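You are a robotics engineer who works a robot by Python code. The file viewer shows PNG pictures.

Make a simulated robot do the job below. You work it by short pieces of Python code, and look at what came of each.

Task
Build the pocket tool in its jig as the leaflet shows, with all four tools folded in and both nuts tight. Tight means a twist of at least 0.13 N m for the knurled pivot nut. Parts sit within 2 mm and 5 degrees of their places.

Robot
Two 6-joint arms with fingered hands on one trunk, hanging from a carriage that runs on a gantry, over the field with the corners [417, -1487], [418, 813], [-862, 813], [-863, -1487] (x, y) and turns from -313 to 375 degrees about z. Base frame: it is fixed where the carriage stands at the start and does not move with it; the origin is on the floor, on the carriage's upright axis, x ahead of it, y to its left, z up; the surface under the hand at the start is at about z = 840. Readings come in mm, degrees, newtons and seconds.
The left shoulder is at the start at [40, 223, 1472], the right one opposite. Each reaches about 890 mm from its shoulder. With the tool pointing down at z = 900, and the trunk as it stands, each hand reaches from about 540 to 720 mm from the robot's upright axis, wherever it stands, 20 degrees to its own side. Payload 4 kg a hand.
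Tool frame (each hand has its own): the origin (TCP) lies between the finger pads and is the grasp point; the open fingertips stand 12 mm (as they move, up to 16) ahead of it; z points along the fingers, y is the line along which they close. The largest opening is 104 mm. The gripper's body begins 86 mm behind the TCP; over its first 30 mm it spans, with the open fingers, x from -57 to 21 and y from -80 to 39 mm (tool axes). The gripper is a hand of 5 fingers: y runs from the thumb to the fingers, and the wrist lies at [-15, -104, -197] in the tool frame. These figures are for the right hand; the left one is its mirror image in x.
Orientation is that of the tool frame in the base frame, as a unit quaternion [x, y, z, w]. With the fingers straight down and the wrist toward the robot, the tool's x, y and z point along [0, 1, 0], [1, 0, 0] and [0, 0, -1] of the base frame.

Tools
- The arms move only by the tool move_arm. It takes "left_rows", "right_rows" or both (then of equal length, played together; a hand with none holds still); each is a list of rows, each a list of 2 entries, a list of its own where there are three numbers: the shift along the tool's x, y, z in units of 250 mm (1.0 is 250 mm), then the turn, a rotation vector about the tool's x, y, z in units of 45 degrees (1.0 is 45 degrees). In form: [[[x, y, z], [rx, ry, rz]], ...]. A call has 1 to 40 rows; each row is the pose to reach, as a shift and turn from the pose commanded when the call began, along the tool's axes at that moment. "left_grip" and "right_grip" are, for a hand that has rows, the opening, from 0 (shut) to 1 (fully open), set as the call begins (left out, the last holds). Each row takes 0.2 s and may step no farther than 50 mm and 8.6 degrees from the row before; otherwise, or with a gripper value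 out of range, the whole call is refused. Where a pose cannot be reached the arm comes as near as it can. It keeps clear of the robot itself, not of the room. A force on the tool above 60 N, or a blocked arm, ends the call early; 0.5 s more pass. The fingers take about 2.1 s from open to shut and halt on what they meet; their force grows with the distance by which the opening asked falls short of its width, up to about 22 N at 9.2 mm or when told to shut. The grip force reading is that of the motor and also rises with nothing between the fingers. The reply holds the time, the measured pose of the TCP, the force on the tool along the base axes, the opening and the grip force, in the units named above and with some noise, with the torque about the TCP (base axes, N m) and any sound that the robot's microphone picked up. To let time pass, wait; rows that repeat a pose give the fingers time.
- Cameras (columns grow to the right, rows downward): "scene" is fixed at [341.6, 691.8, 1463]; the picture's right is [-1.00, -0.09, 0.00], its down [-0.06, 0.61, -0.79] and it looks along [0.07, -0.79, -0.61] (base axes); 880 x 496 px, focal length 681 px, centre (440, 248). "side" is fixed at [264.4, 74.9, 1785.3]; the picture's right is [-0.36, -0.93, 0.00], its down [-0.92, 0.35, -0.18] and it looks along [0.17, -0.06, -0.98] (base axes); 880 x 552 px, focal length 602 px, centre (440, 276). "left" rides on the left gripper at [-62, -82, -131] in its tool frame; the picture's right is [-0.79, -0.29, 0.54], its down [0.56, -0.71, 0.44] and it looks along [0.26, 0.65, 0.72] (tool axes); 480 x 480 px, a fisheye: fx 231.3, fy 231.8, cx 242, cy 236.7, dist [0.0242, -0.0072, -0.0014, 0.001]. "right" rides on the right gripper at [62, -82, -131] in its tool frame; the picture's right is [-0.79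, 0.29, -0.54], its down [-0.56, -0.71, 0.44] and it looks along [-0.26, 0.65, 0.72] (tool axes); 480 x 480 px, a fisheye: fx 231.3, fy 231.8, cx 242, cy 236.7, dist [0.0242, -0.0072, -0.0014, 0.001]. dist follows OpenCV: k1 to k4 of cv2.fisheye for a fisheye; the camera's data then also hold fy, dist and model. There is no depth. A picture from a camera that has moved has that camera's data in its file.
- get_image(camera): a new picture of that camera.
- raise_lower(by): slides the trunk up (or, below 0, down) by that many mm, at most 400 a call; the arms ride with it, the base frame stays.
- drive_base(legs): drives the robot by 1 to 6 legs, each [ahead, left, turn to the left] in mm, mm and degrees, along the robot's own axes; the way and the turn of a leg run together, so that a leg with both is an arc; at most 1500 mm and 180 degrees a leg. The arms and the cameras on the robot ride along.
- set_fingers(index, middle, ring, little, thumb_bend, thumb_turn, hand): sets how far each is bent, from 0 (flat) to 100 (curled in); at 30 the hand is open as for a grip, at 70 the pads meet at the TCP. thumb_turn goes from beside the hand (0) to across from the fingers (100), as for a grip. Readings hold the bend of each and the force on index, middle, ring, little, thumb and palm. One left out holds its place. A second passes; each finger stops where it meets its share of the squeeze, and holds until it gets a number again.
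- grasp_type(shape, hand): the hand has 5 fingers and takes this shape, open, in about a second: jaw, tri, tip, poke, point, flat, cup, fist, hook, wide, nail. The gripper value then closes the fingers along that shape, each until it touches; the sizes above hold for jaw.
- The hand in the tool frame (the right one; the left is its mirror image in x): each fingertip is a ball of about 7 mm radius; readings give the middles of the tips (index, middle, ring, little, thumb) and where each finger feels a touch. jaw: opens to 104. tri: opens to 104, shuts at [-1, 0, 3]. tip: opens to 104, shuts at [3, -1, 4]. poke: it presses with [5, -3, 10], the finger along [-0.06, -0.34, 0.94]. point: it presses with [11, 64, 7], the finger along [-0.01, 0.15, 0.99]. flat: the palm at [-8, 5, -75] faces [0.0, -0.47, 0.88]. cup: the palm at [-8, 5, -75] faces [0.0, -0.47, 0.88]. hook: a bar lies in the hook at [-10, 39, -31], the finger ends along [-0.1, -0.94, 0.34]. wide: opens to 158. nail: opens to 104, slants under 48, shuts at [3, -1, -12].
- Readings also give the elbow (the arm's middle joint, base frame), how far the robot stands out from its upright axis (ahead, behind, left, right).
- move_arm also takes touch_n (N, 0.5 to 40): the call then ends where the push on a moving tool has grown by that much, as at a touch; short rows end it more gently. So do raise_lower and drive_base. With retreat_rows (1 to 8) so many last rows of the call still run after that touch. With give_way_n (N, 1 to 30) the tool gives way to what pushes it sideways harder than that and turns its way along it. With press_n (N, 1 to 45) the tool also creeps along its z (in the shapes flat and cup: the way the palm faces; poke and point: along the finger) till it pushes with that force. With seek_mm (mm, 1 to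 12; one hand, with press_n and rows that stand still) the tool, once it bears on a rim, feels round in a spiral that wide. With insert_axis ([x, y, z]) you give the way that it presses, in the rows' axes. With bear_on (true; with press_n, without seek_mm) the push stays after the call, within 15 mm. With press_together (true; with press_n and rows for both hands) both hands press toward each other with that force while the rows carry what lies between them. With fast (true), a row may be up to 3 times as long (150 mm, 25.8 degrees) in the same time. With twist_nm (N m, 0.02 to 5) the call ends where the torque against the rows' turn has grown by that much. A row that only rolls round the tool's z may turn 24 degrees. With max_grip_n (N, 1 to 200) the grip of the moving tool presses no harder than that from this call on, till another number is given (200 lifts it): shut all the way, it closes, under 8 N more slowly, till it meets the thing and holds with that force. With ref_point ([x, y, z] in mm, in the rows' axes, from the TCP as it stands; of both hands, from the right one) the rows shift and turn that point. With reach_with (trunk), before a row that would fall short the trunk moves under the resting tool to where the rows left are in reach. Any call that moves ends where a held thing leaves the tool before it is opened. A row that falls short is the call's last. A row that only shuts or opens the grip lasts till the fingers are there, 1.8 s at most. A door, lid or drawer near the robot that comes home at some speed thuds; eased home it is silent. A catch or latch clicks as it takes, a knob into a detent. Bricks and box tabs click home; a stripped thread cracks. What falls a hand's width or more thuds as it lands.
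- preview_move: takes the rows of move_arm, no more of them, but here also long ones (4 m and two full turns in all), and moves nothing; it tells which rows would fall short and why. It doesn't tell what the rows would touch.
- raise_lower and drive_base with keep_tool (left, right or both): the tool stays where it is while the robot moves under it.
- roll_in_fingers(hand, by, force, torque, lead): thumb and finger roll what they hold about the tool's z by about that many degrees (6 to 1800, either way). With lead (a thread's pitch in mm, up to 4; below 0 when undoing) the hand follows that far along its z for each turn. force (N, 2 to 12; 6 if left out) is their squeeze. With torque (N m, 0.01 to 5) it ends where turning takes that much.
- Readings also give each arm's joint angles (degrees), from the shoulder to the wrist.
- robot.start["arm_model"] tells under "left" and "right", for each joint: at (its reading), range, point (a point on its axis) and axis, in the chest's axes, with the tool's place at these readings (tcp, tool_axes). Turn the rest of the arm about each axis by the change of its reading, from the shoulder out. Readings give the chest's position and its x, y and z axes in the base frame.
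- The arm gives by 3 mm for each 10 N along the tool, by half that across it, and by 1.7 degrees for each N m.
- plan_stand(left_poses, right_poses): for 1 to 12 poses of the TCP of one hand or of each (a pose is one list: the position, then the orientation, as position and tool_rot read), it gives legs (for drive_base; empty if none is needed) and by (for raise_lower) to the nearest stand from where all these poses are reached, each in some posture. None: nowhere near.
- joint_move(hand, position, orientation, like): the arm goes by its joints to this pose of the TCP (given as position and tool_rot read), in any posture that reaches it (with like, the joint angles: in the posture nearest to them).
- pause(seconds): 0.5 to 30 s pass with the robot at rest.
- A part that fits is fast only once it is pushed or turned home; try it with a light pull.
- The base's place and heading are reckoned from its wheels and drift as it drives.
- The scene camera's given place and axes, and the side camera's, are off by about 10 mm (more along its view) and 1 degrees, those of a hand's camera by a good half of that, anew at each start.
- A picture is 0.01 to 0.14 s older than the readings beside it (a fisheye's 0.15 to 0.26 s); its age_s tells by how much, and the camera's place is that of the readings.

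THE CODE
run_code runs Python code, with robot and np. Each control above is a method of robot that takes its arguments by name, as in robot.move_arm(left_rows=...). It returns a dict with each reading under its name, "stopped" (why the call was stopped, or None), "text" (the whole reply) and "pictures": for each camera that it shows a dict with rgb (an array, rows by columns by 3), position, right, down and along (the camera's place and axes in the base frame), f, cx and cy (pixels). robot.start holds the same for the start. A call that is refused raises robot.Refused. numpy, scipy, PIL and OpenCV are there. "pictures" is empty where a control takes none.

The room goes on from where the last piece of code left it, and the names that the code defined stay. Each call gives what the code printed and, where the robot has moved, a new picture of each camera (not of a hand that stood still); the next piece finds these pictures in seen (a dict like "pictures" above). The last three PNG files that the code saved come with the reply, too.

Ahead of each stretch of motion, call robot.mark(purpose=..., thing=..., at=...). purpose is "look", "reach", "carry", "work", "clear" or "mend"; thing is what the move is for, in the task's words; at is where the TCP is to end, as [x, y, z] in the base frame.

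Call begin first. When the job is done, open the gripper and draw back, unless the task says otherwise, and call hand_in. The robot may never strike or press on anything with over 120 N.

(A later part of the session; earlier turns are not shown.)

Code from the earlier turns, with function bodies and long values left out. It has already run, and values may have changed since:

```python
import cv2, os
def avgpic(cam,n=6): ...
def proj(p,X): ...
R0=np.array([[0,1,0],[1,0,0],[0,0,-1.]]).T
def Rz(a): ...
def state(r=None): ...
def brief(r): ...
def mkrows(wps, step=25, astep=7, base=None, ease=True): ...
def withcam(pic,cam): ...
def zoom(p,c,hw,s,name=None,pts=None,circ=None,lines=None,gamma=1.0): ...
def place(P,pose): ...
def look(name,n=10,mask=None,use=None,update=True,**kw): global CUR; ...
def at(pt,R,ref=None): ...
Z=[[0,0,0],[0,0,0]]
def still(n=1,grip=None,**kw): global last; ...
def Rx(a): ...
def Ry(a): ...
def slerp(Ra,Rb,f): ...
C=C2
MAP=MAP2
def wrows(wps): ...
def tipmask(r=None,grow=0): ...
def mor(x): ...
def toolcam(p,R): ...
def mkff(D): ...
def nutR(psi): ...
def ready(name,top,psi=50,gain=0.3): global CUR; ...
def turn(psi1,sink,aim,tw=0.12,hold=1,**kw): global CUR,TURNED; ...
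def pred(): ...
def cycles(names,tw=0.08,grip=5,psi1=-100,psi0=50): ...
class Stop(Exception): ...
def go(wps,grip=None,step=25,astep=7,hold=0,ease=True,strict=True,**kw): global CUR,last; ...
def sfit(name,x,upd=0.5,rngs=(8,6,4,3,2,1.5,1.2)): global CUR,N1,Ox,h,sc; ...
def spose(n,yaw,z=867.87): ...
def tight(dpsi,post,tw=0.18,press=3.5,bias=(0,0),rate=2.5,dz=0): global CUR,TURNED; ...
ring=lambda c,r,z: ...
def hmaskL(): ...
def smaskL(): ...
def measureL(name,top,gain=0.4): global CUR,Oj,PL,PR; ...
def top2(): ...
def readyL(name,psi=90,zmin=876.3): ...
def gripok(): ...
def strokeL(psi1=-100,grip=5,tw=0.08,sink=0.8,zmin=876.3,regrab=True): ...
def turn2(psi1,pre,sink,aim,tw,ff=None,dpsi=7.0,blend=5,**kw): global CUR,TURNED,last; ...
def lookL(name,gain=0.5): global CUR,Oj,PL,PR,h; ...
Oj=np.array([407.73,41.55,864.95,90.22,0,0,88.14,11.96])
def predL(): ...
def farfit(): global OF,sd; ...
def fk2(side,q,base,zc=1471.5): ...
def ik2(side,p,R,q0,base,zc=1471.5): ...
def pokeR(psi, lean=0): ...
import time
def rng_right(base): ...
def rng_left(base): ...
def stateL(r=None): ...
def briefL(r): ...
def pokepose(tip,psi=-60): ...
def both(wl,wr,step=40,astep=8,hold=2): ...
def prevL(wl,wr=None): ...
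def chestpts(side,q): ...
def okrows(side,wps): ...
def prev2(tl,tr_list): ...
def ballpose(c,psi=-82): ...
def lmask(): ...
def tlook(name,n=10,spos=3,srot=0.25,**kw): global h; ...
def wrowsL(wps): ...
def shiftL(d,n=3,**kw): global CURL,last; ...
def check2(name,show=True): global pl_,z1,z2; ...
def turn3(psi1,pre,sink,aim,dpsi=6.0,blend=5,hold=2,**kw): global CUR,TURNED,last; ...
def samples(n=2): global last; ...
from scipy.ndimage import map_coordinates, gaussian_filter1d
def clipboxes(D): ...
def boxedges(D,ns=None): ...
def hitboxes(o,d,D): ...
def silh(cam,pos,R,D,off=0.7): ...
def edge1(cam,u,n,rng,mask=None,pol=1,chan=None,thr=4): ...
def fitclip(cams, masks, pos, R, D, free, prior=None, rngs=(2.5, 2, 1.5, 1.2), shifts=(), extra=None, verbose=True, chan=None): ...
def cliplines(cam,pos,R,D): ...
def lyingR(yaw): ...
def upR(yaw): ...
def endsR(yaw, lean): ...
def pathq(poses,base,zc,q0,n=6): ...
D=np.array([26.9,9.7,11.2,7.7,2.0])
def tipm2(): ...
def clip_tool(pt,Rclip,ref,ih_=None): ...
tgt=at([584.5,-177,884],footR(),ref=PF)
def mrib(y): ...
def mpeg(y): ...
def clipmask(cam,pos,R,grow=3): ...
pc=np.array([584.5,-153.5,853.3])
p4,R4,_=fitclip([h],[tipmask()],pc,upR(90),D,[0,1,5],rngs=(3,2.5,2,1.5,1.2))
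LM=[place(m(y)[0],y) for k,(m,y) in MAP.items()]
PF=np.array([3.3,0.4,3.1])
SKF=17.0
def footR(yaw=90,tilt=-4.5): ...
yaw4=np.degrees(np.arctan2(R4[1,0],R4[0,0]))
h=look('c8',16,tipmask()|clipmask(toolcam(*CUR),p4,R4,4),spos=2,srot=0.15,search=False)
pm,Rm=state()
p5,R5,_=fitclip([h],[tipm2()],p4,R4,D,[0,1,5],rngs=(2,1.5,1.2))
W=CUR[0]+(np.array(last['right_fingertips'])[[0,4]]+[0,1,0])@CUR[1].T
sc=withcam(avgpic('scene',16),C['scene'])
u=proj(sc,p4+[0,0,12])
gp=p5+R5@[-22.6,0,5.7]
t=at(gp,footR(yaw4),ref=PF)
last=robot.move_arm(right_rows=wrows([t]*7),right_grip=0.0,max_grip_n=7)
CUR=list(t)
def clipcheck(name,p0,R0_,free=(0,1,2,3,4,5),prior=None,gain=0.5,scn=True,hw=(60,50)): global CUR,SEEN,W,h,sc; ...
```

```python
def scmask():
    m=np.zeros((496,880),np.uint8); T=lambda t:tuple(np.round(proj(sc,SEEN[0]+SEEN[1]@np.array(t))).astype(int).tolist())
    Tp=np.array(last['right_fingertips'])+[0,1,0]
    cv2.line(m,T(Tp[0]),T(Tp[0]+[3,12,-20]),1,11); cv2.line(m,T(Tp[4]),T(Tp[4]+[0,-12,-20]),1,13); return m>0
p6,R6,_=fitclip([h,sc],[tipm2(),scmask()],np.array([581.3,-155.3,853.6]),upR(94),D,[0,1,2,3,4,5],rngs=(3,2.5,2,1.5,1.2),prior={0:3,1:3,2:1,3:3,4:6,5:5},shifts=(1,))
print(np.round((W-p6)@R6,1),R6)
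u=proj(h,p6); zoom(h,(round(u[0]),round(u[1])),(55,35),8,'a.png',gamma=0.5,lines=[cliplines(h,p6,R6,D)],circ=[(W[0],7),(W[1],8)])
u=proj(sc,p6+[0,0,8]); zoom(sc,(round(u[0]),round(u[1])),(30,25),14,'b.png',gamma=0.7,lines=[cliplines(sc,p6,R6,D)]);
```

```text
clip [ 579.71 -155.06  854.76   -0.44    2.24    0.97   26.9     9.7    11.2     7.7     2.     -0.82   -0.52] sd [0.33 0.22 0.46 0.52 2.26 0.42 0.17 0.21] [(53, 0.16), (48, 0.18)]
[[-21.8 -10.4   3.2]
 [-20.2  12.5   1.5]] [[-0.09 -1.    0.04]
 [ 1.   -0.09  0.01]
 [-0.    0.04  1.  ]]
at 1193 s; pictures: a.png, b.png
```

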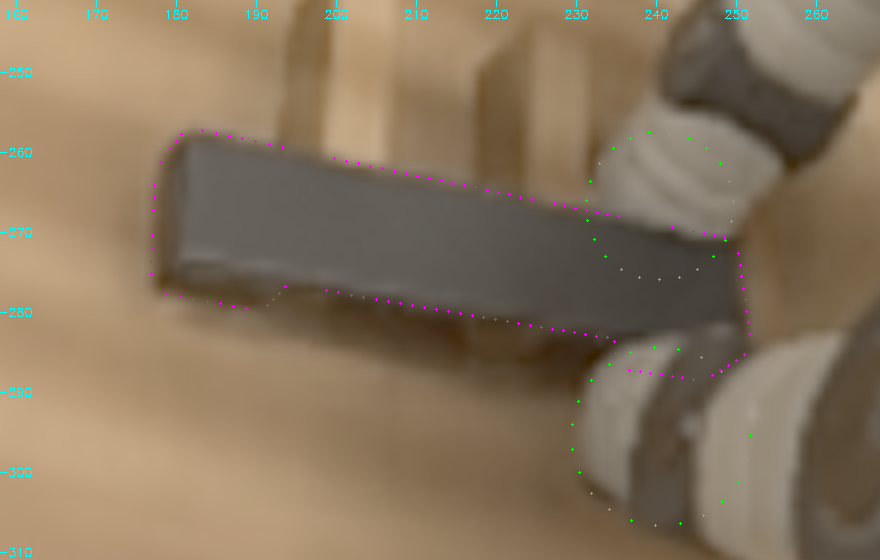

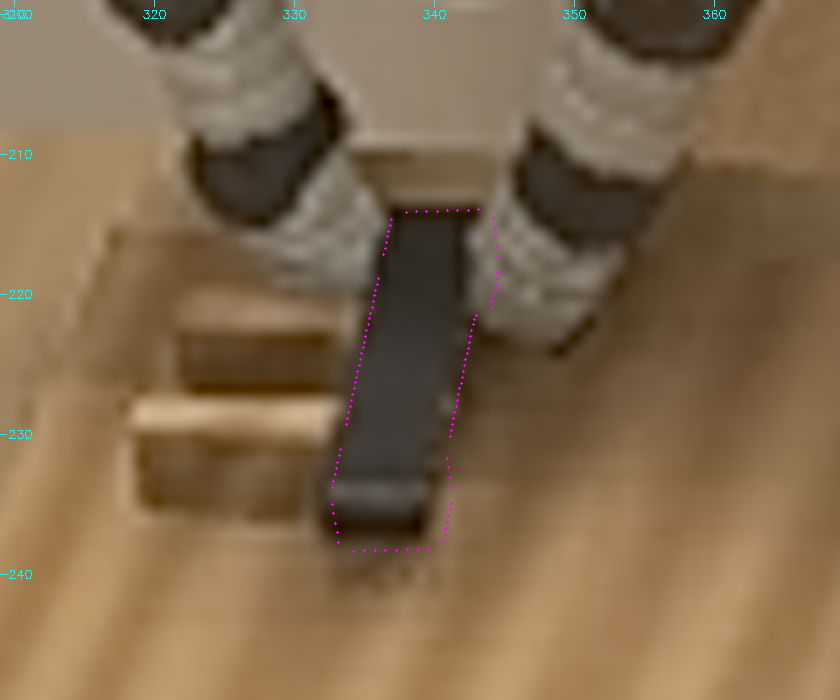

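```python
robot.mark(purpose='mend',thing='black clip (grip its foot higher, so that the pins can enter)',at=(CUR[0]+[4,0,2.5]).tolist())
g=CUR[0]+CUR[1]@PF; Rn=Rz(-5.0); t=(g+[3.2,0,-0.2]+Rn@(CUR[0]-g),Rn@CUR[1])
go([t],step=1.8,astep=2.6,hold=1,ease=False)
g=CUR[0]+CUR[1]@PF; SKF=11.5
t=at(g+[-1.0,0,2.3],footR(89.5,1.0),ref=PF)
last=robot.move_arm(right_rows=[Z]*2+wrows([((CUR[0]+t[0])/2,slerp(CUR[1],t[1],0.5)),t,t,t]),right_grip=17/104); brief(last); CUR=list(t); print(last['right_fingertips'])
p6,R6=clipcheck('c10',np.array([585,-155,853.3]),upR(90),free=(0,1,5),prior={0:3,1:3,5:5})
```

```text
t 1194.3 pos [ 586.4 -180.3  861.8] rpy [  1.74  -4.45 -23.1 ] F [1.0, 0.2, 0.0]  T [-0.02, 0.02, 0.02] w 6.8 gf 6.8 ff [7.2, 0.0, 0.0, 0.0, 7.1, 0.0] stopped None
   tips [6.5, 8.0, 4.8] [0.2, -12.8, 3.3] q [5.0, 20.0, 0.0, 66.7, 6.5, -33.0, 23.4]
   >> right joints allow a turn about the tool's z of: [100.0, -70.0]
t 1196.6 pos [ 584.5 -180.1  864.4] rpy [ -0.42   0.93 -11.86] F [0.0, 0.4, -0.2] [0.01, -0.21, -0.15] T [-0.03, 0.02, -0.02] w 16.1 gf 0.0 ff [0.1, 0.0, 0.0, 0.0, 0.0, 0.0] stopped None
   tips [7.4, 15.1, 5.2] [0.0, -16.2, 3.2] q [7.9, 22.4, 0.0, 66.9, 20.8, -40.6, 2.8]
   >> right joints allow a turn about the tool's z of: [100.0, -50.0]
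[[7.4, 15.1, 5.2], [-10.0, -4.7, -48.2], [-26.3, -6.9, -55.2], [-41.6, -10.8, -61.5], [0.0, -16.2, 3.2]]
loc d [-0.26  0.28 -0.54 -0.06  0.    0.07] sd [0.4  0.44 0.25] n 191 med 0.28 tool [ 583.98 -180.22  864.43] [ -0.43   1.04 -11.89]
   seen - expected [-0.21 -0.48  0.41] [-0.21  0.11  0.11]
clip [ 587.16 -155.78  853.3     0.      0.     -0.61   26.9     9.7    11.2     7.7     2.  ] sd [0.1  0.1  0.37] [(42, 0.32)]
tips in clip frame [[-20.4, -14.2, 5.6], [-21.5, 17.9, 8.2]] pins [[586.93, -177.78, 850.3], [587.4, -133.79, 850.3]] h axis [0. 0. 1.]
at 1197 s; pictures: scene, right, side, a.png, b.png
```

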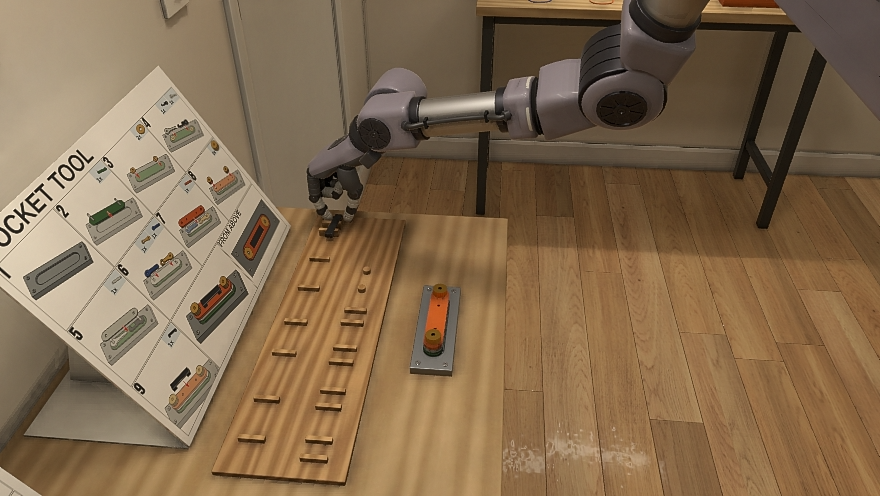

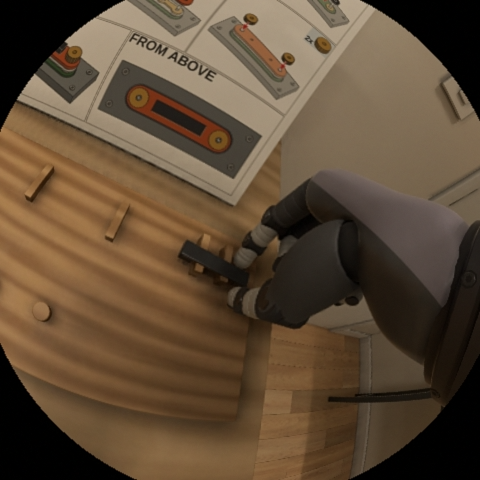

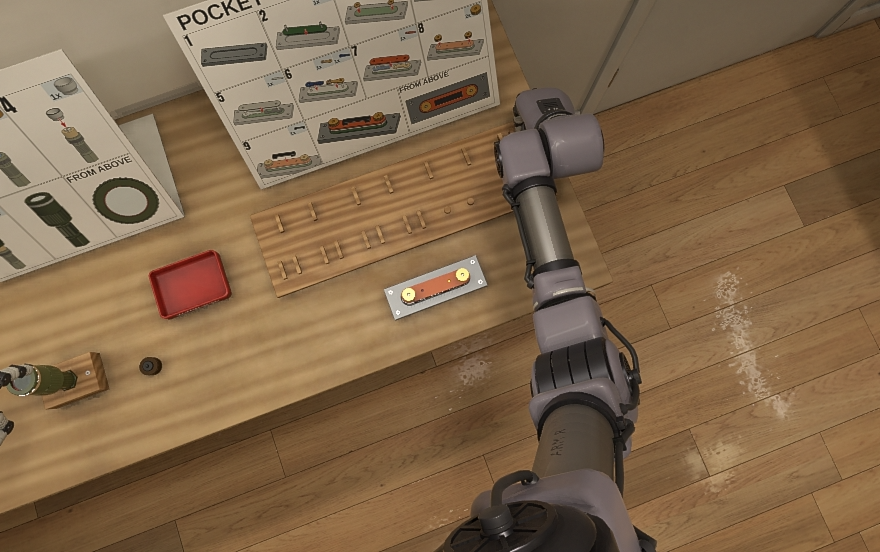

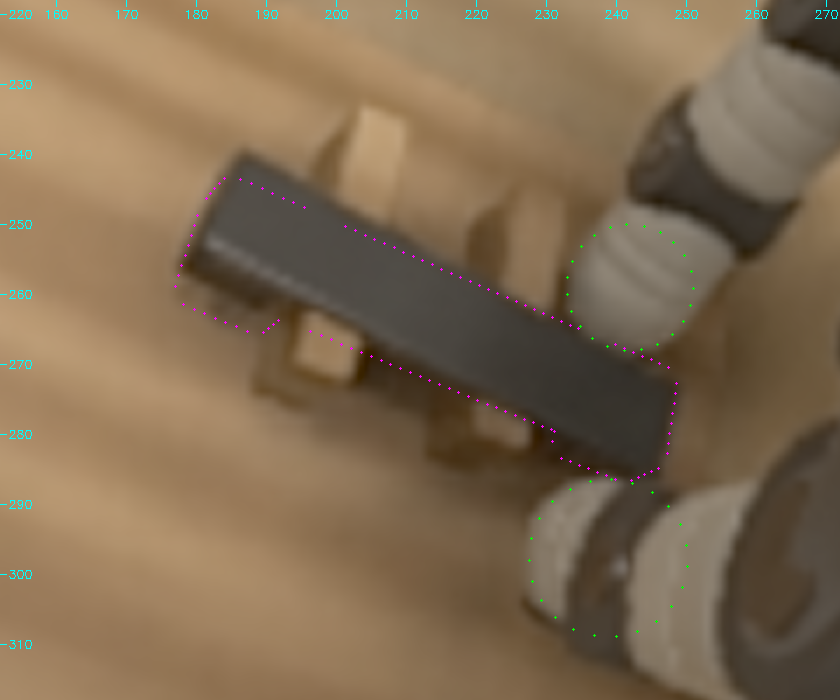

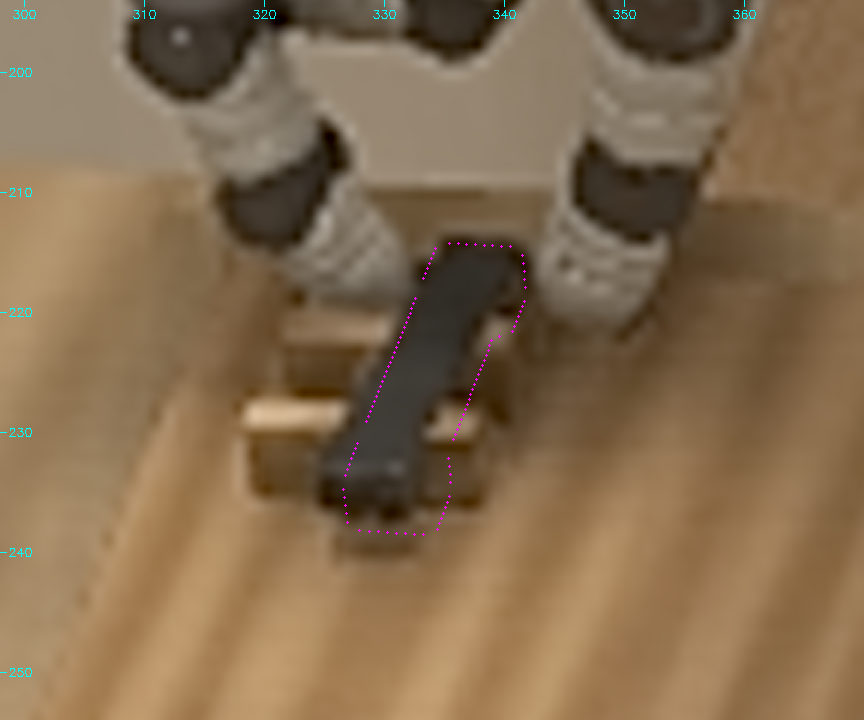

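```python
def clipscore(cam,mask,p,R):
    ok,u,n,NS=silh(cam,p,R,D); g=cam['f32'].mean(2); w=np.round(u).astype(int); ok&=~mask[w[:,1],w[:,0]]
    a=map_coordinates(g,(u+0.9*n)[ok].T[::-1],order=1); b=map_coordinates(g,(u-0.9*n)[ok].T[::-1],order=1); return np.mean(np.clip(np.log((a+5)/(b+5)),-0.5,0.5))
def clipsearch(cam,mask,p,R,ref=(-22,0,4),dyaw=8,dx=3,dy=3,dpitch=0):
    best=(-9,); g=p+R@np.array(ref,float)
    for a in np.arange(-dyaw,dyaw+0.1,1.5):
      for b in (np.arange(-dpitch,dpitch+0.1,3.0) if dpitch else [0]):
        Rn=Rz(a)@Rx(b)@R
        for x in np.arange(-dx,dx+0.1,1.0):
            for y in np.arange(-dy,dy+0.1,1.5):
                pn=g+[x,y,0]-Rn@np.array(ref,float); s=clipscore(cam,mask,pn,Rn)
                if s>best[0]: best=(s,pn,Rn)
    return best[1:]
t0=time.time(); pa,Ra=clipsearch(h,tipm2(),p6,R6); print(time.time()-t0)
p6,R6,_=fitclip([h],[tipm2()],pa,Ra,D,[0,1,5],rngs=(2,1.5,1.2)); yaw4=np.degrees(np.arctan2(R6[1,0],R6[0,0]))
print(yaw4,np.round((W-p6)@R6,1),(SEEN[0]+SEEN[1]@PF-p6)@R6)
u=proj(h,p6); zoom(h,(round(u[0]),round(u[1])),(55,40),8,'a.png',gamma=0.5,lines=[cliplines(h,p6,R6,D)],circ=[(W[0],7),(W[1],8)])
u=proj(sc,p6+[0,0,8]); zoom(sc,(round(u[0]),round(u[1])),(30,25),14,'b.png',gamma=0.7,lines=[cliplines(sc,p6,R6,D)],circ=[(W[0],7),(W[1],8)]);
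```

```text
5.290576934814453
clip [ 587.95 -155.85  853.3     0.      0.      1.03   26.9     9.7    11.2     7.7     2.  ] sd [0.07 0.07 0.25] [(73, 0.17)]
83.91388608928544 [[-18.9 -15.3   5.6]
 [-23.1  16.5   8.2]] [-21.43   0.69   8.  ]
at 1197 s; pictures: a.png, b.png
```

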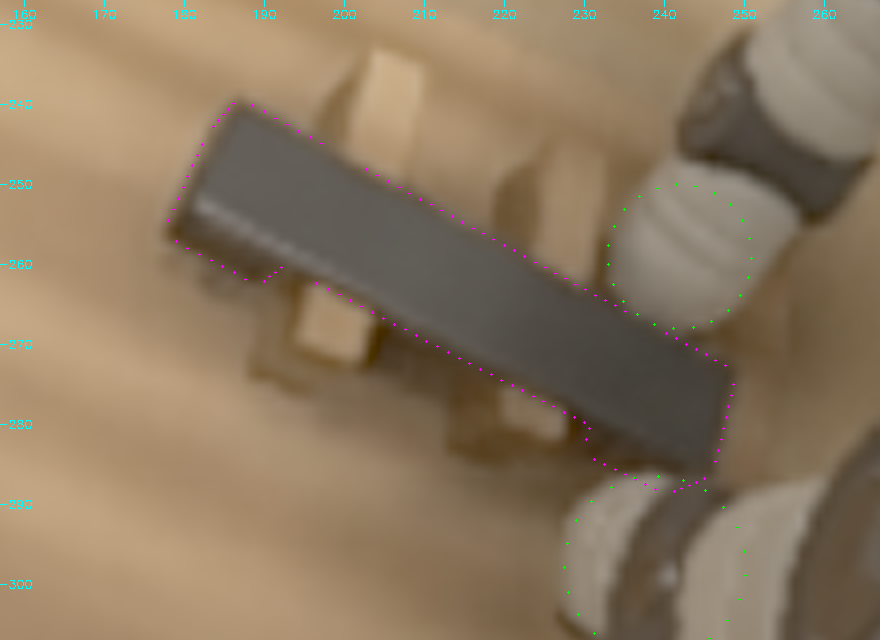

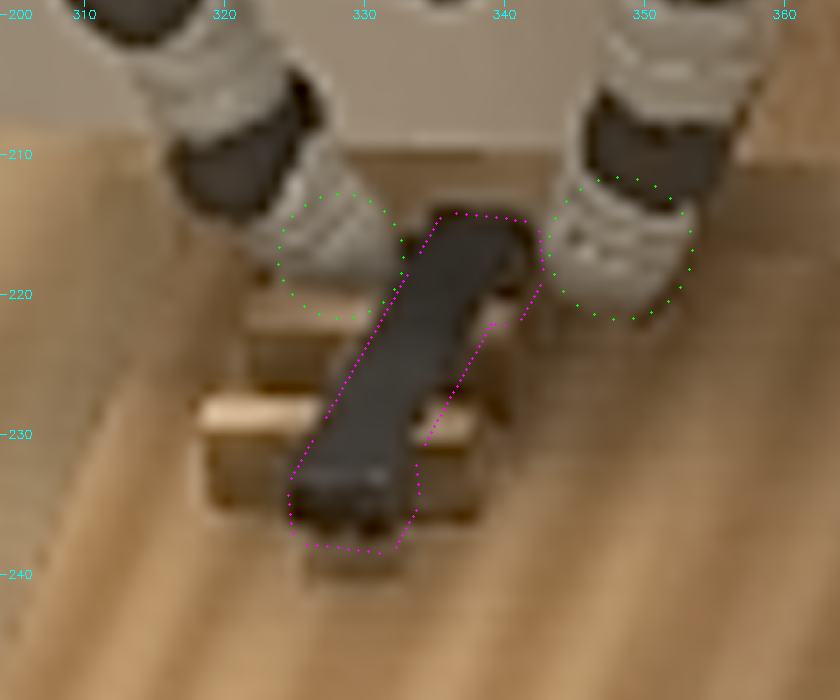

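```python
SKF=19.0; PF=np.array([3.3,-0.8,3.1])
gp=p6+R6@[-22.3,0,7.1]; t=at(gp,footR(yaw4,-1.3),ref=PF); print(t[0]-CUR[0])
go([t],step=3,astep=5,hold=2,ease=False); print(last['right_fingertips'][0],last['right_fingertips'][4])
p7,R7=clipcheck('c11',p6,R6,free=(0,1,5),prior={0:3,1:3,5:5}); print('pinch',(SEEN[0]+SEEN[1]@PF-p7)@R7)
```

```text
[ 0.76 -1.37 -0.73]
t 1197.7 pos [ 585.4 -181.3  862.9] rpy [  0.41  -1.49 -25.17] F [0.4, 1.3, 0.0] [0.04, 0.1, 0.59] T [-0.01, 0.0, 0.01] w 16.1 gf 0.1 ff [0.0, 0.0, 0.1, 0.0, 0.0, 0.0] stopped None
   tips [7.4, 15.1, 5.2] [0.0, -16.2, 3.2] q [6.8, 19.6, 0.0, 66.0, 4.7, -37.7, 25.1]
   >> right joints allow a turn about the tool's z of: [90.0, -70.0]
[7.4, 15.1, 5.2] [0.0, -16.2, 3.2]
loc d [ 0.63  0.82  0.97  0.    0.04 -0.06] sd [0.39 0.42 0.26] n 163 med 0.23 tool [ 585.34 -181.4   863.38] [  0.43  -1.27 -25.26]
   seen - expected [ 0.5  -0.06 -0.11] [-0.01 -0.04 -0.17]
clip [ 588.48 -155.88  853.3     0.      0.      0.62   26.9     9.7    11.2     7.7     2.  ] sd [0.07 0.09 0.26] [(73, 0.23)]
tips in clip frame [[-24.2, -17.1, 5.3], [-20.6, 14.9, 6.5]] pins [[586.39, -177.78, 850.3], [590.58, -133.98, 850.3]] h axis [0. 0. 1.]
pinch [-22.34   0.26   6.99]
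at 1198 s; pictures: scene, right, side, a.png, b.png
```

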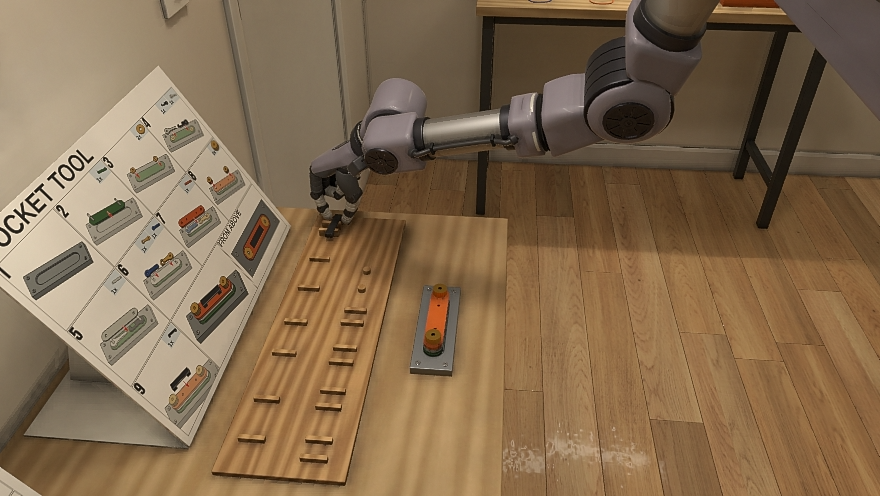

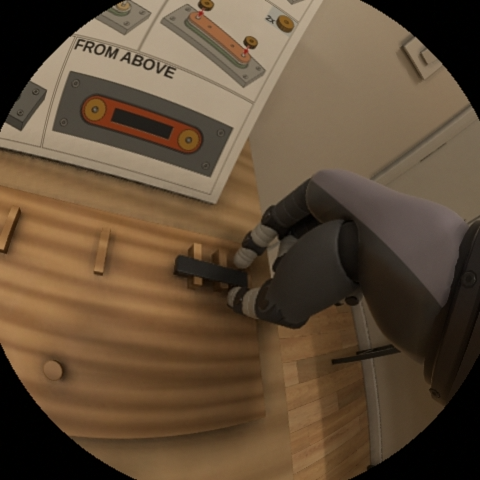

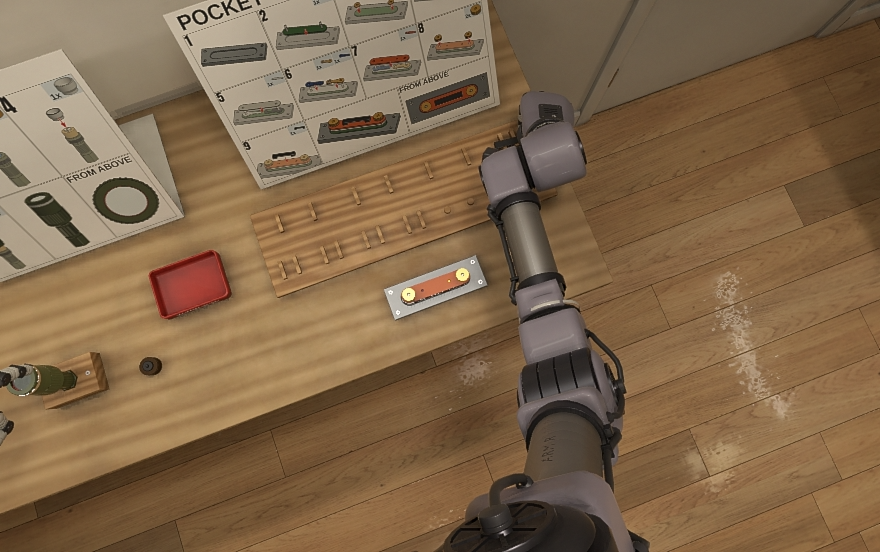

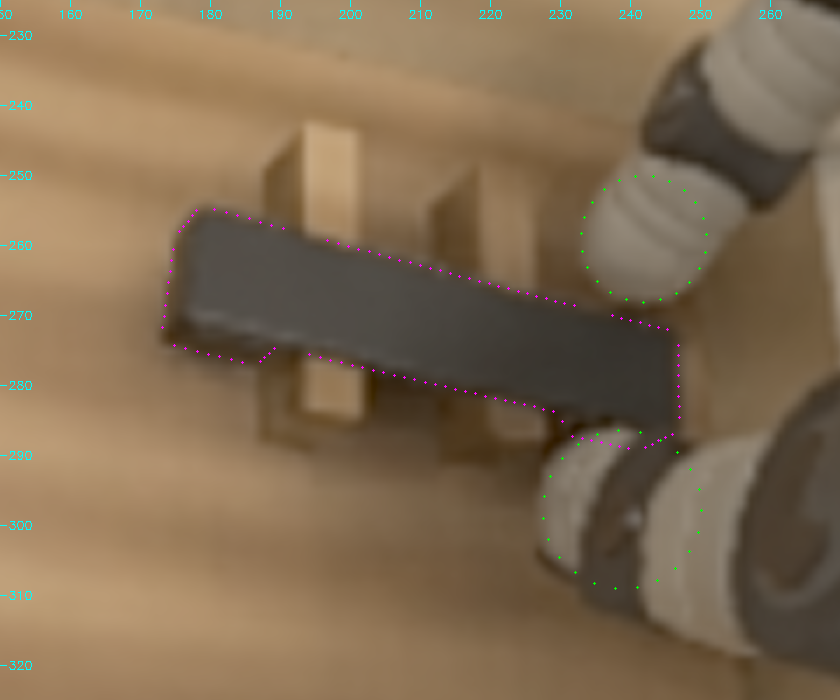

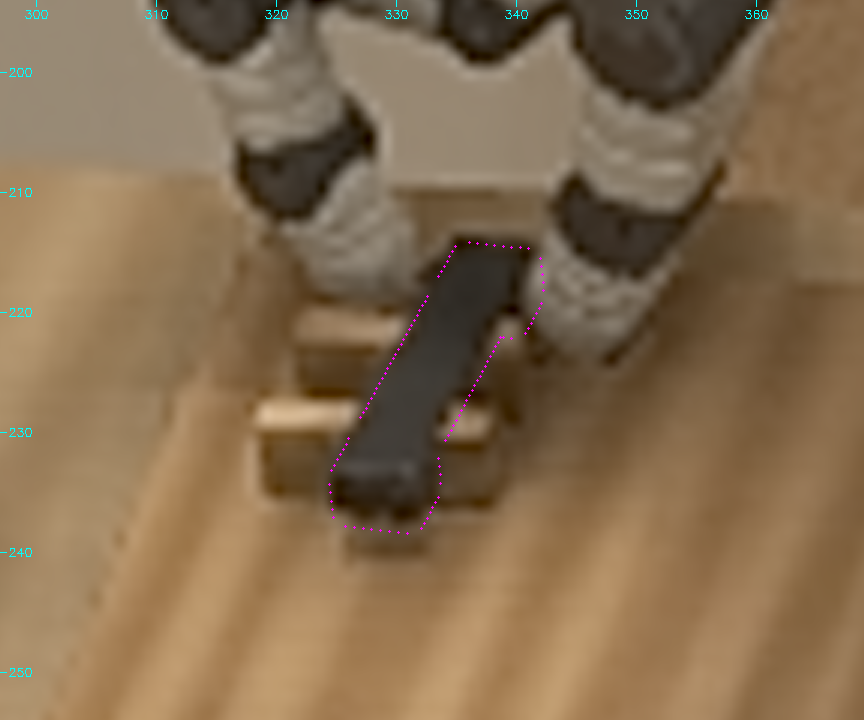

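```python
robot.mark(purpose='reach',thing='black clip (pinch its near foot)',at=CUR[0].tolist())
t=(CUR[0]+[0,0,0.3],CUR[1])
last=robot.move_arm(right_rows=wrows([t]*5),right_grip=0.0,max_grip_n=7); brief(last); CUR=list(t); print(last['right_fingertips'],last['right_touch'])
if last['right_finger forces'][0]<2: still(2)
def clipcheck(name,p0,R0_,free=(0,1,2,3,4,5),prior=None,gain=0.5,hw=(55,40),search=None,usesc=True):
    global h,sc,CUR,W,SEEN
    E=[CUR[0].copy(),CUR[1].copy()]
    h=look(name,16,tipmask()|clipmask(toolcam(*CUR),p0,R0_,5),spos=2,srot=0.15,search=False); SEEN=[CUR[0].copy(),CUR[1].copy()]
    sc=withcam(avgpic('scene',16),C['scene'])
    if search: p0,R0_=clipsearch(h,tipm2(),p0,R0_,**search)
    p,R,_=fitclip([h],[tipm2()],p0,R0_,D,free,rngs=(2.5,2,1.5,1.2),prior=prior or {0:2,1:2,2:0.7,3:5,4:5,5:5})
    W=CUR[0]+(np.array(last['right_fingertips'])[[0,4]]+[0,1,0])@CUR[1].T; print('tips in clip frame',np.round((W-p)@R,1).tolist(),'pins',np.round(p+np.array([[-22,0,-3],[22,0,-3]])@R.T,2).tolist(),'h axis',R[:,2],'yaw',np.degrees(np.arctan2(R[1,0],R[0,0])))
    u=proj(h,p); zoom(h,(round(u[0]),round(u[1])),hw,8,'a.png',gamma=0.5,lines=[cliplines(h,p,R,D)],circ=[(W[0],7),(W[1],8)])
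    u=proj(sc,p+[0,0,8]); zoom(sc,(round(u[0]),round(u[1])),(32,30),13,'b.png',gamma=0.7,lines=[cliplines(sc,p,R,D)])
    CUR=[E[0]+gain*(CUR[0]-E[0]),slerp(E[1],CUR[1],gain)]
    return p,R
p8,R8=clipcheck('c12',p7,R7,search=dict(dyaw=7.5,dx=2,dy=1.5),prior={0:2,1:2,2:0.4,3:1.5,4:4,5:5})
```

```text
t 1199.3 pos [ 585.5 -181.1  862.9] rpy [  0.41  -1.49 -25.01] F [1.2, 0.0, 0.4] [-0.08, 0.1, 0.01] T [0.0, -0.01, -0.01] w 9.1 gf 6.8 ff [6.4, 0.0, 0.0, 0.0, 6.4, 0.1] stopped None
   tips [6.3, 8.7, 3.8] [0.5, -11.1, 2.2] q [6.8, 19.6, 0.0, 66.0, 4.7, -37.7, 25.0]
   >> right joints allow a turn about the tool's z of: [90.0, -70.0]
[[6.3, 8.7, 3.8], [-9.8, -4.1, -56.4], [-26.7, -5.3, -62.7], [-41.8, -9.7, -68.2], [0.5, -11.1, 2.2]] [[5.0, 4.9, 4.2], None, None, None, [2.3, -7.2, 3.2]]
loc d [ 0.52  0.96  1.16  0.06  0.03 -0.11] sd [0.38 0.43 0.25] n 158 med 0.21 tool [ 585.28 -181.24  863.01] [  0.42  -1.25 -25.24]
   seen - expected [ 0.19  0.13 -0.72] [-0.01  0.   -0.07]
clip [ 587.84 -156.68  853.57   -0.47   -0.56    0.04   26.9     9.7    11.2     7.7     2.  ] sd [0.26 0.22 0.36 0.97 1.77 0.51] [(63, 0.2)]
tips in clip frame [[-22.9, -9.4, 5.6], [-20.0, 11.0, 7.0]] pins [[587.51, -178.71, 850.75], [588.22, -134.71, 850.39]] h axis [-0.01  0.01  1.  ] yaw 89.06886049642969
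at 1199 s; pictures: scene, right, side, a.png, b.png
```

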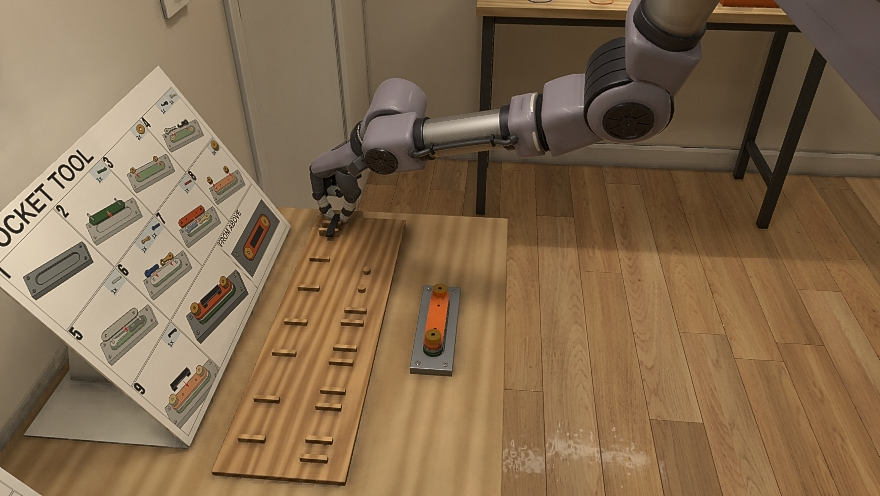

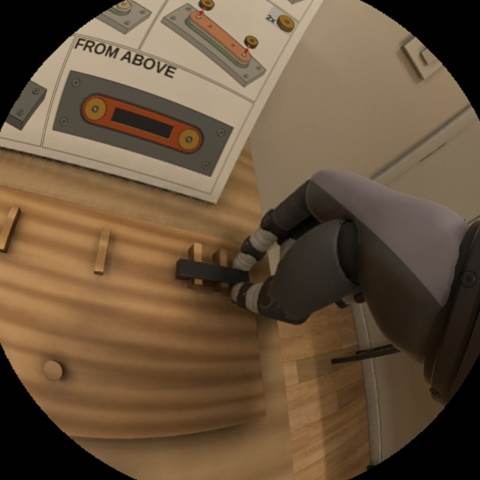

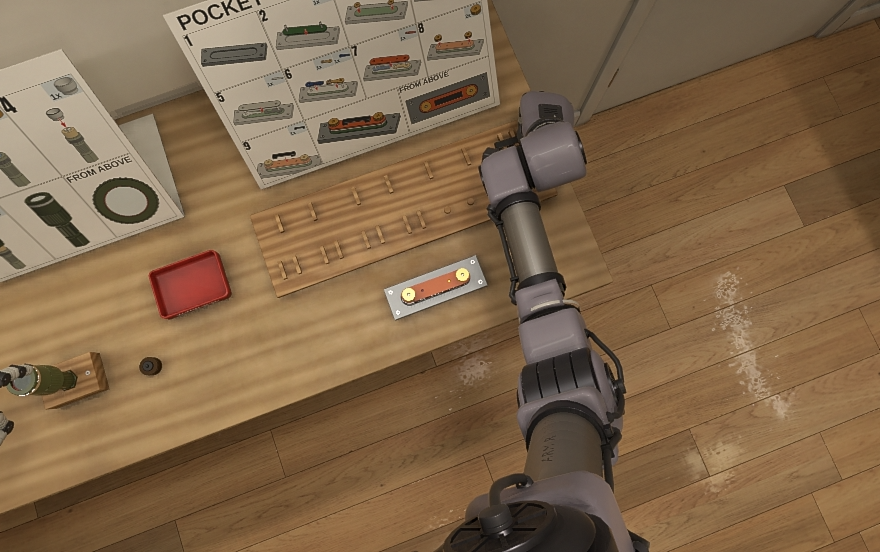

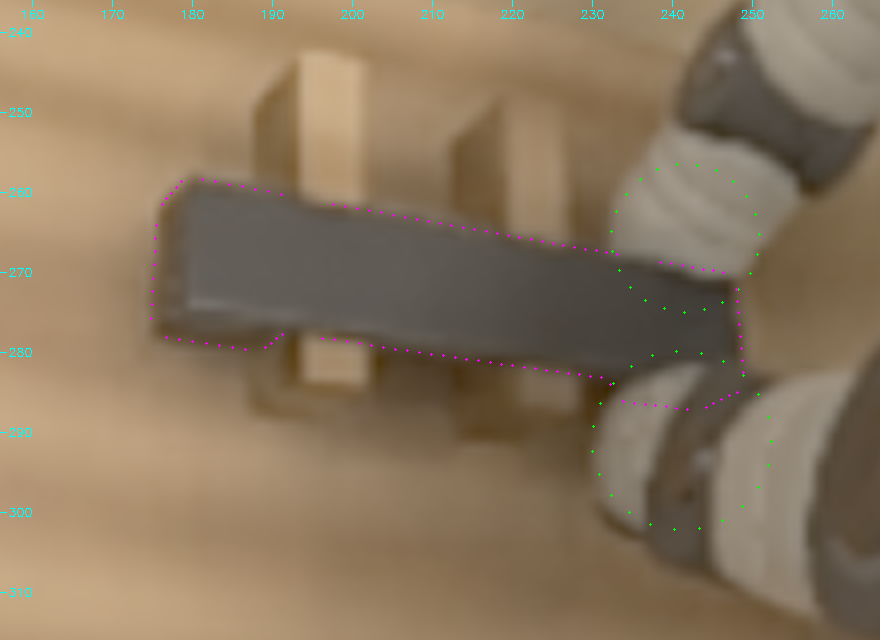

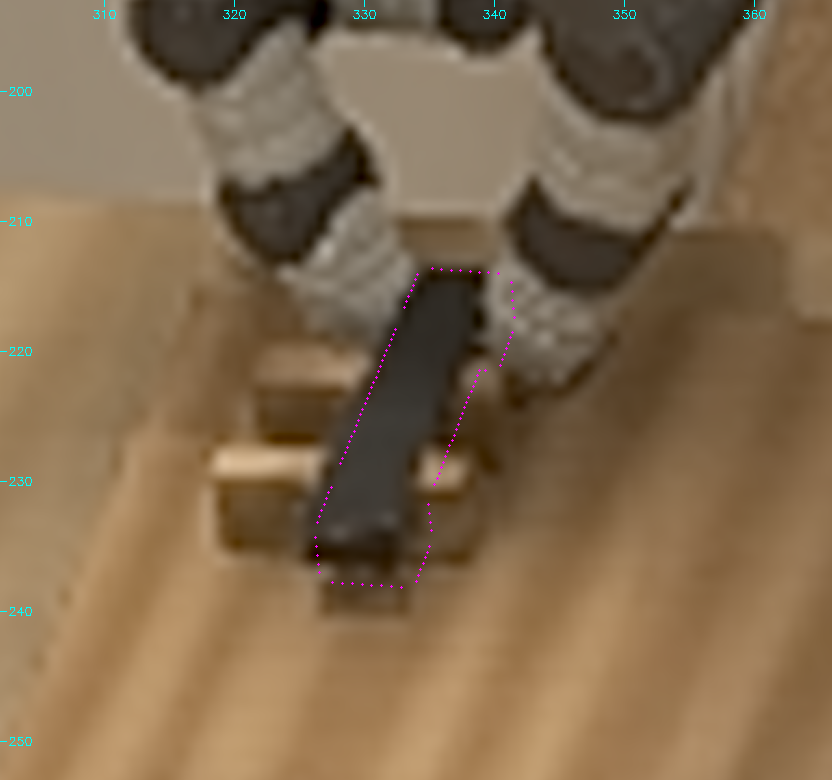

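```python
ih=(SEEN[1].T@(p8-SEEN[0]),SEEN[1].T@R8)
robot.mark(purpose='carry',thing='black clip (onto the orange scale)',at=[405,16,875])
go([(CUR[0]+[0,0,13],CUR[1])],step=4.5,hold=2,max_grip_n=10); print(last['right_fingertips'][0],last['right_fingertips'][4],last['right_touch'])
p9,R9=clipcheck('c13',CUR[0]+CUR[1]@ih[0],CUR[1]@ih[1],search=dict(dyaw=3,dx=1,dy=0,dpitch=6),prior={0:2,1:2,2:1.5,3:8,4:4,5:5})
print(last['right_mean force'])
```

```text
t 1200.6 pos [ 584.4 -180.9  875.3] rpy [  0.41  -1.49 -25.01] F [0.2, -0.2, -0.2] [0.79, 0.03, -0.09] T [0.01, 0.0, -0.01] w 7.8 gf 10.2 ff [8.9, 0.1, 0.0, 0.0, 8.9, 0.1] stopped None
   tips [6.3, 8.7, 3.8] [-0.3, -11.5, 3.1] q [5.8, 20.3, 0.0, 69.5, 5.2, -40.3, 25.4]
   >> right joints allow a turn about the tool's z of: [100.0, -70.0]
[6.3, 8.7, 3.8] [-0.3, -11.5, 3.1] [[5.0, 5.3, 4.3], None, None, None, [1.5, -5.7, 3.2]]
loc d [-1.07 -0.08 -0.18 -0.08  0.01  0.02] sd [0.41 0.45 0.3 ] n 180 med 0.34 tool [ 586.3  -181.73  875.13] [  0.27  -1.53 -25.19]
   seen - expected [ 1.12 -0.42 -1.24] [-0.26 -0.19  0.02]
clip [ 589.21 -156.46  866.01    3.06    2.19    1.96   26.9     9.7    11.2     7.7     2.  ] sd [0.36 0.35 0.7  0.95 2.26 0.54] [(61, 0.15)]
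tips in clip frame [[-23.5, -9.2, 5.7], [-21.5, 11.9, 5.2]] pins [[588.41, -178.47, 863.2], [589.83, -134.49, 862.82]] h axis [0.03 0.01 1.  ] yaw 88.15239058190187
[0.79, 0.03, -0.09]
at 1201 s; pictures: scene, right, side, a.png, b.png
```

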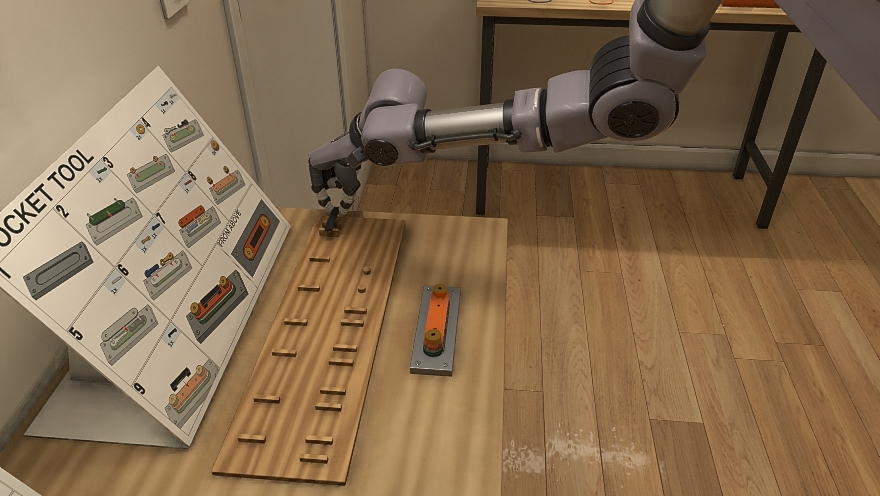

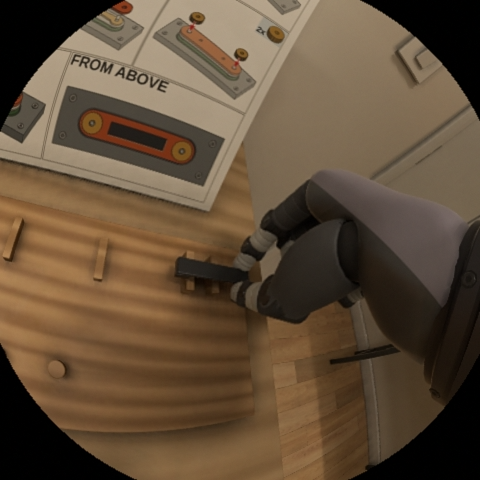

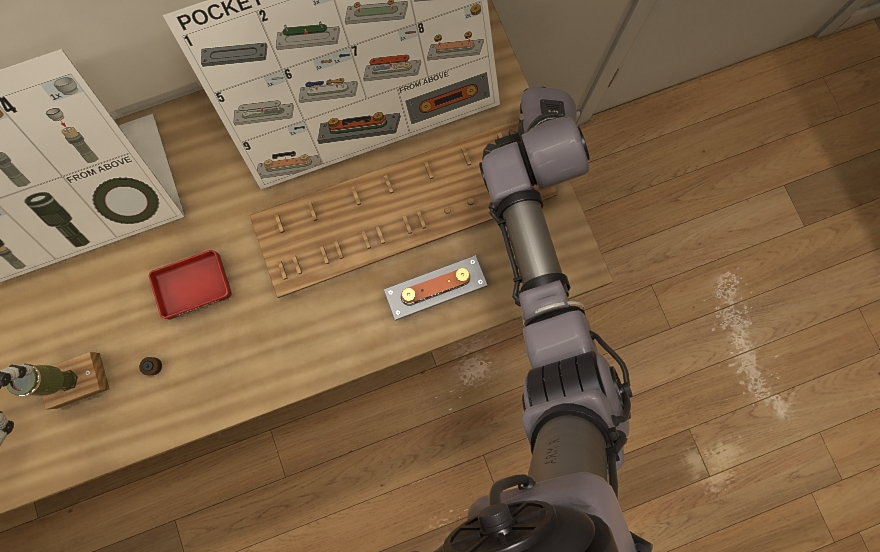

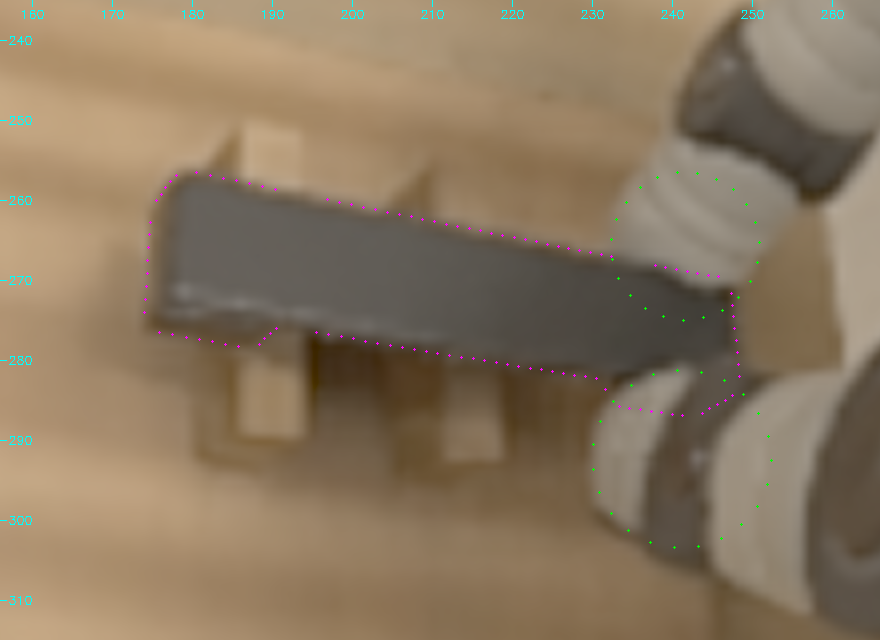

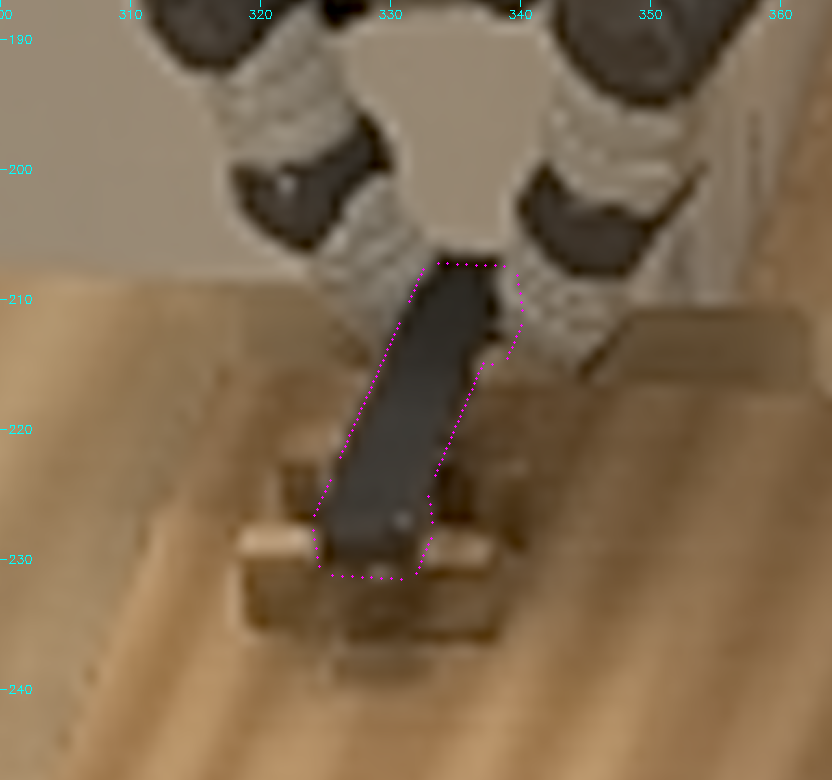

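```python
ih=(SEEN[1].T@(p9-SEEN[0]),SEEN[1].T@R9)
HC=np.array([407.9,41.0]); HY=89.8
t=clip_tool([HC[0],HC[1],886],upR(HY),np.zeros(3))
wps=[(CUR[0]+[-12,12,16],CUR[1]),((CUR[0]+t[0])/2+[0,0,26],slerp(CUR[1],t[1],0.5)),(t[0]+[10,-10,12],t[1]),t]
rows=mkrows(wps,26,6,base=CUR); r=robot.preview_move(right_rows=rows); print(len(rows),r['text'].split('\n')[0])
assert r['text'].startswith('every row')
go(wps,step=26,astep=6,hold=2); print(last['right_fingertips'][0],last['right_fingertips'][4],last['right_touch'])
E=[CUR[0].copy(),CUR[1].copy()]
pc,Rcl=CUR[0]+CUR[1]@ih[0],CUR[1]@ih[1]
h=look('c14',24,tipmask()|clipmask(toolcam(*CUR),pc,Rcl,5),spos=3,srot=0.2); SEEN=[CUR[0].copy(),CUR[1].copy()]; pm,Rm=state(); print('seen-meas',CUR[0]-pm)
pc,Rcl=CUR[0]+CUR[1]@ih[0],CUR[1]@ih[1]
O=Oj.copy(); O[:6]=[407.9,41.0,864.95,89.75,0,0]
u=proj(h,[408,41,875]); zoom(h,(round(u[0]),round(u[1])),(80,50),6,'a.png',gamma=0.55,lines=[cliplines(h,pc,Rcl,D),place(mor(O)[0],O)])
```

```text
12 every row is in reach
t 1203.5 pos [403.6  15.  896.9] rpy [  1.7   -2.63 -23.39] F [0.2, -1.1, -0.6] [-0.01, -0.3, -0.16] T [-0.01, -0.01, -0.03] w 7.9 gf 9.9 ff [9.2, 0.1, 0.0, 0.0, 9.1, 0.0] stopped None
   tips [6.3, 8.7, 3.8] [-0.2, -12.2, 3.4] q [-29.5, -4.2, 0.0, 108.6, -21.5, -42.2, 30.5]
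   >> right joints allow a turn about the tool's z of: [20.0, -150.0]
[6.3, 8.7, 3.8] [-0.2, -12.2, 3.4] [[4.9, 5.0, 3.5], None, None, None, [1.9, -6.9, 2.6]]
loc d [ 0.41  0.37  0.5   0.13 -0.06 -0.14] sd [0.41 0.42 0.24] n 407 med 0.18 tool [403.93  15.29 895.74] [  1.54  -2.55 -23.62]
   seen - expected [-1.53 -0.29  0.91] [ 0.26  0.29 -0.03]
seen-meas [ 0.33  0.29 -1.16]
at 1204 s; pictures: scene, right, side, a.png
```

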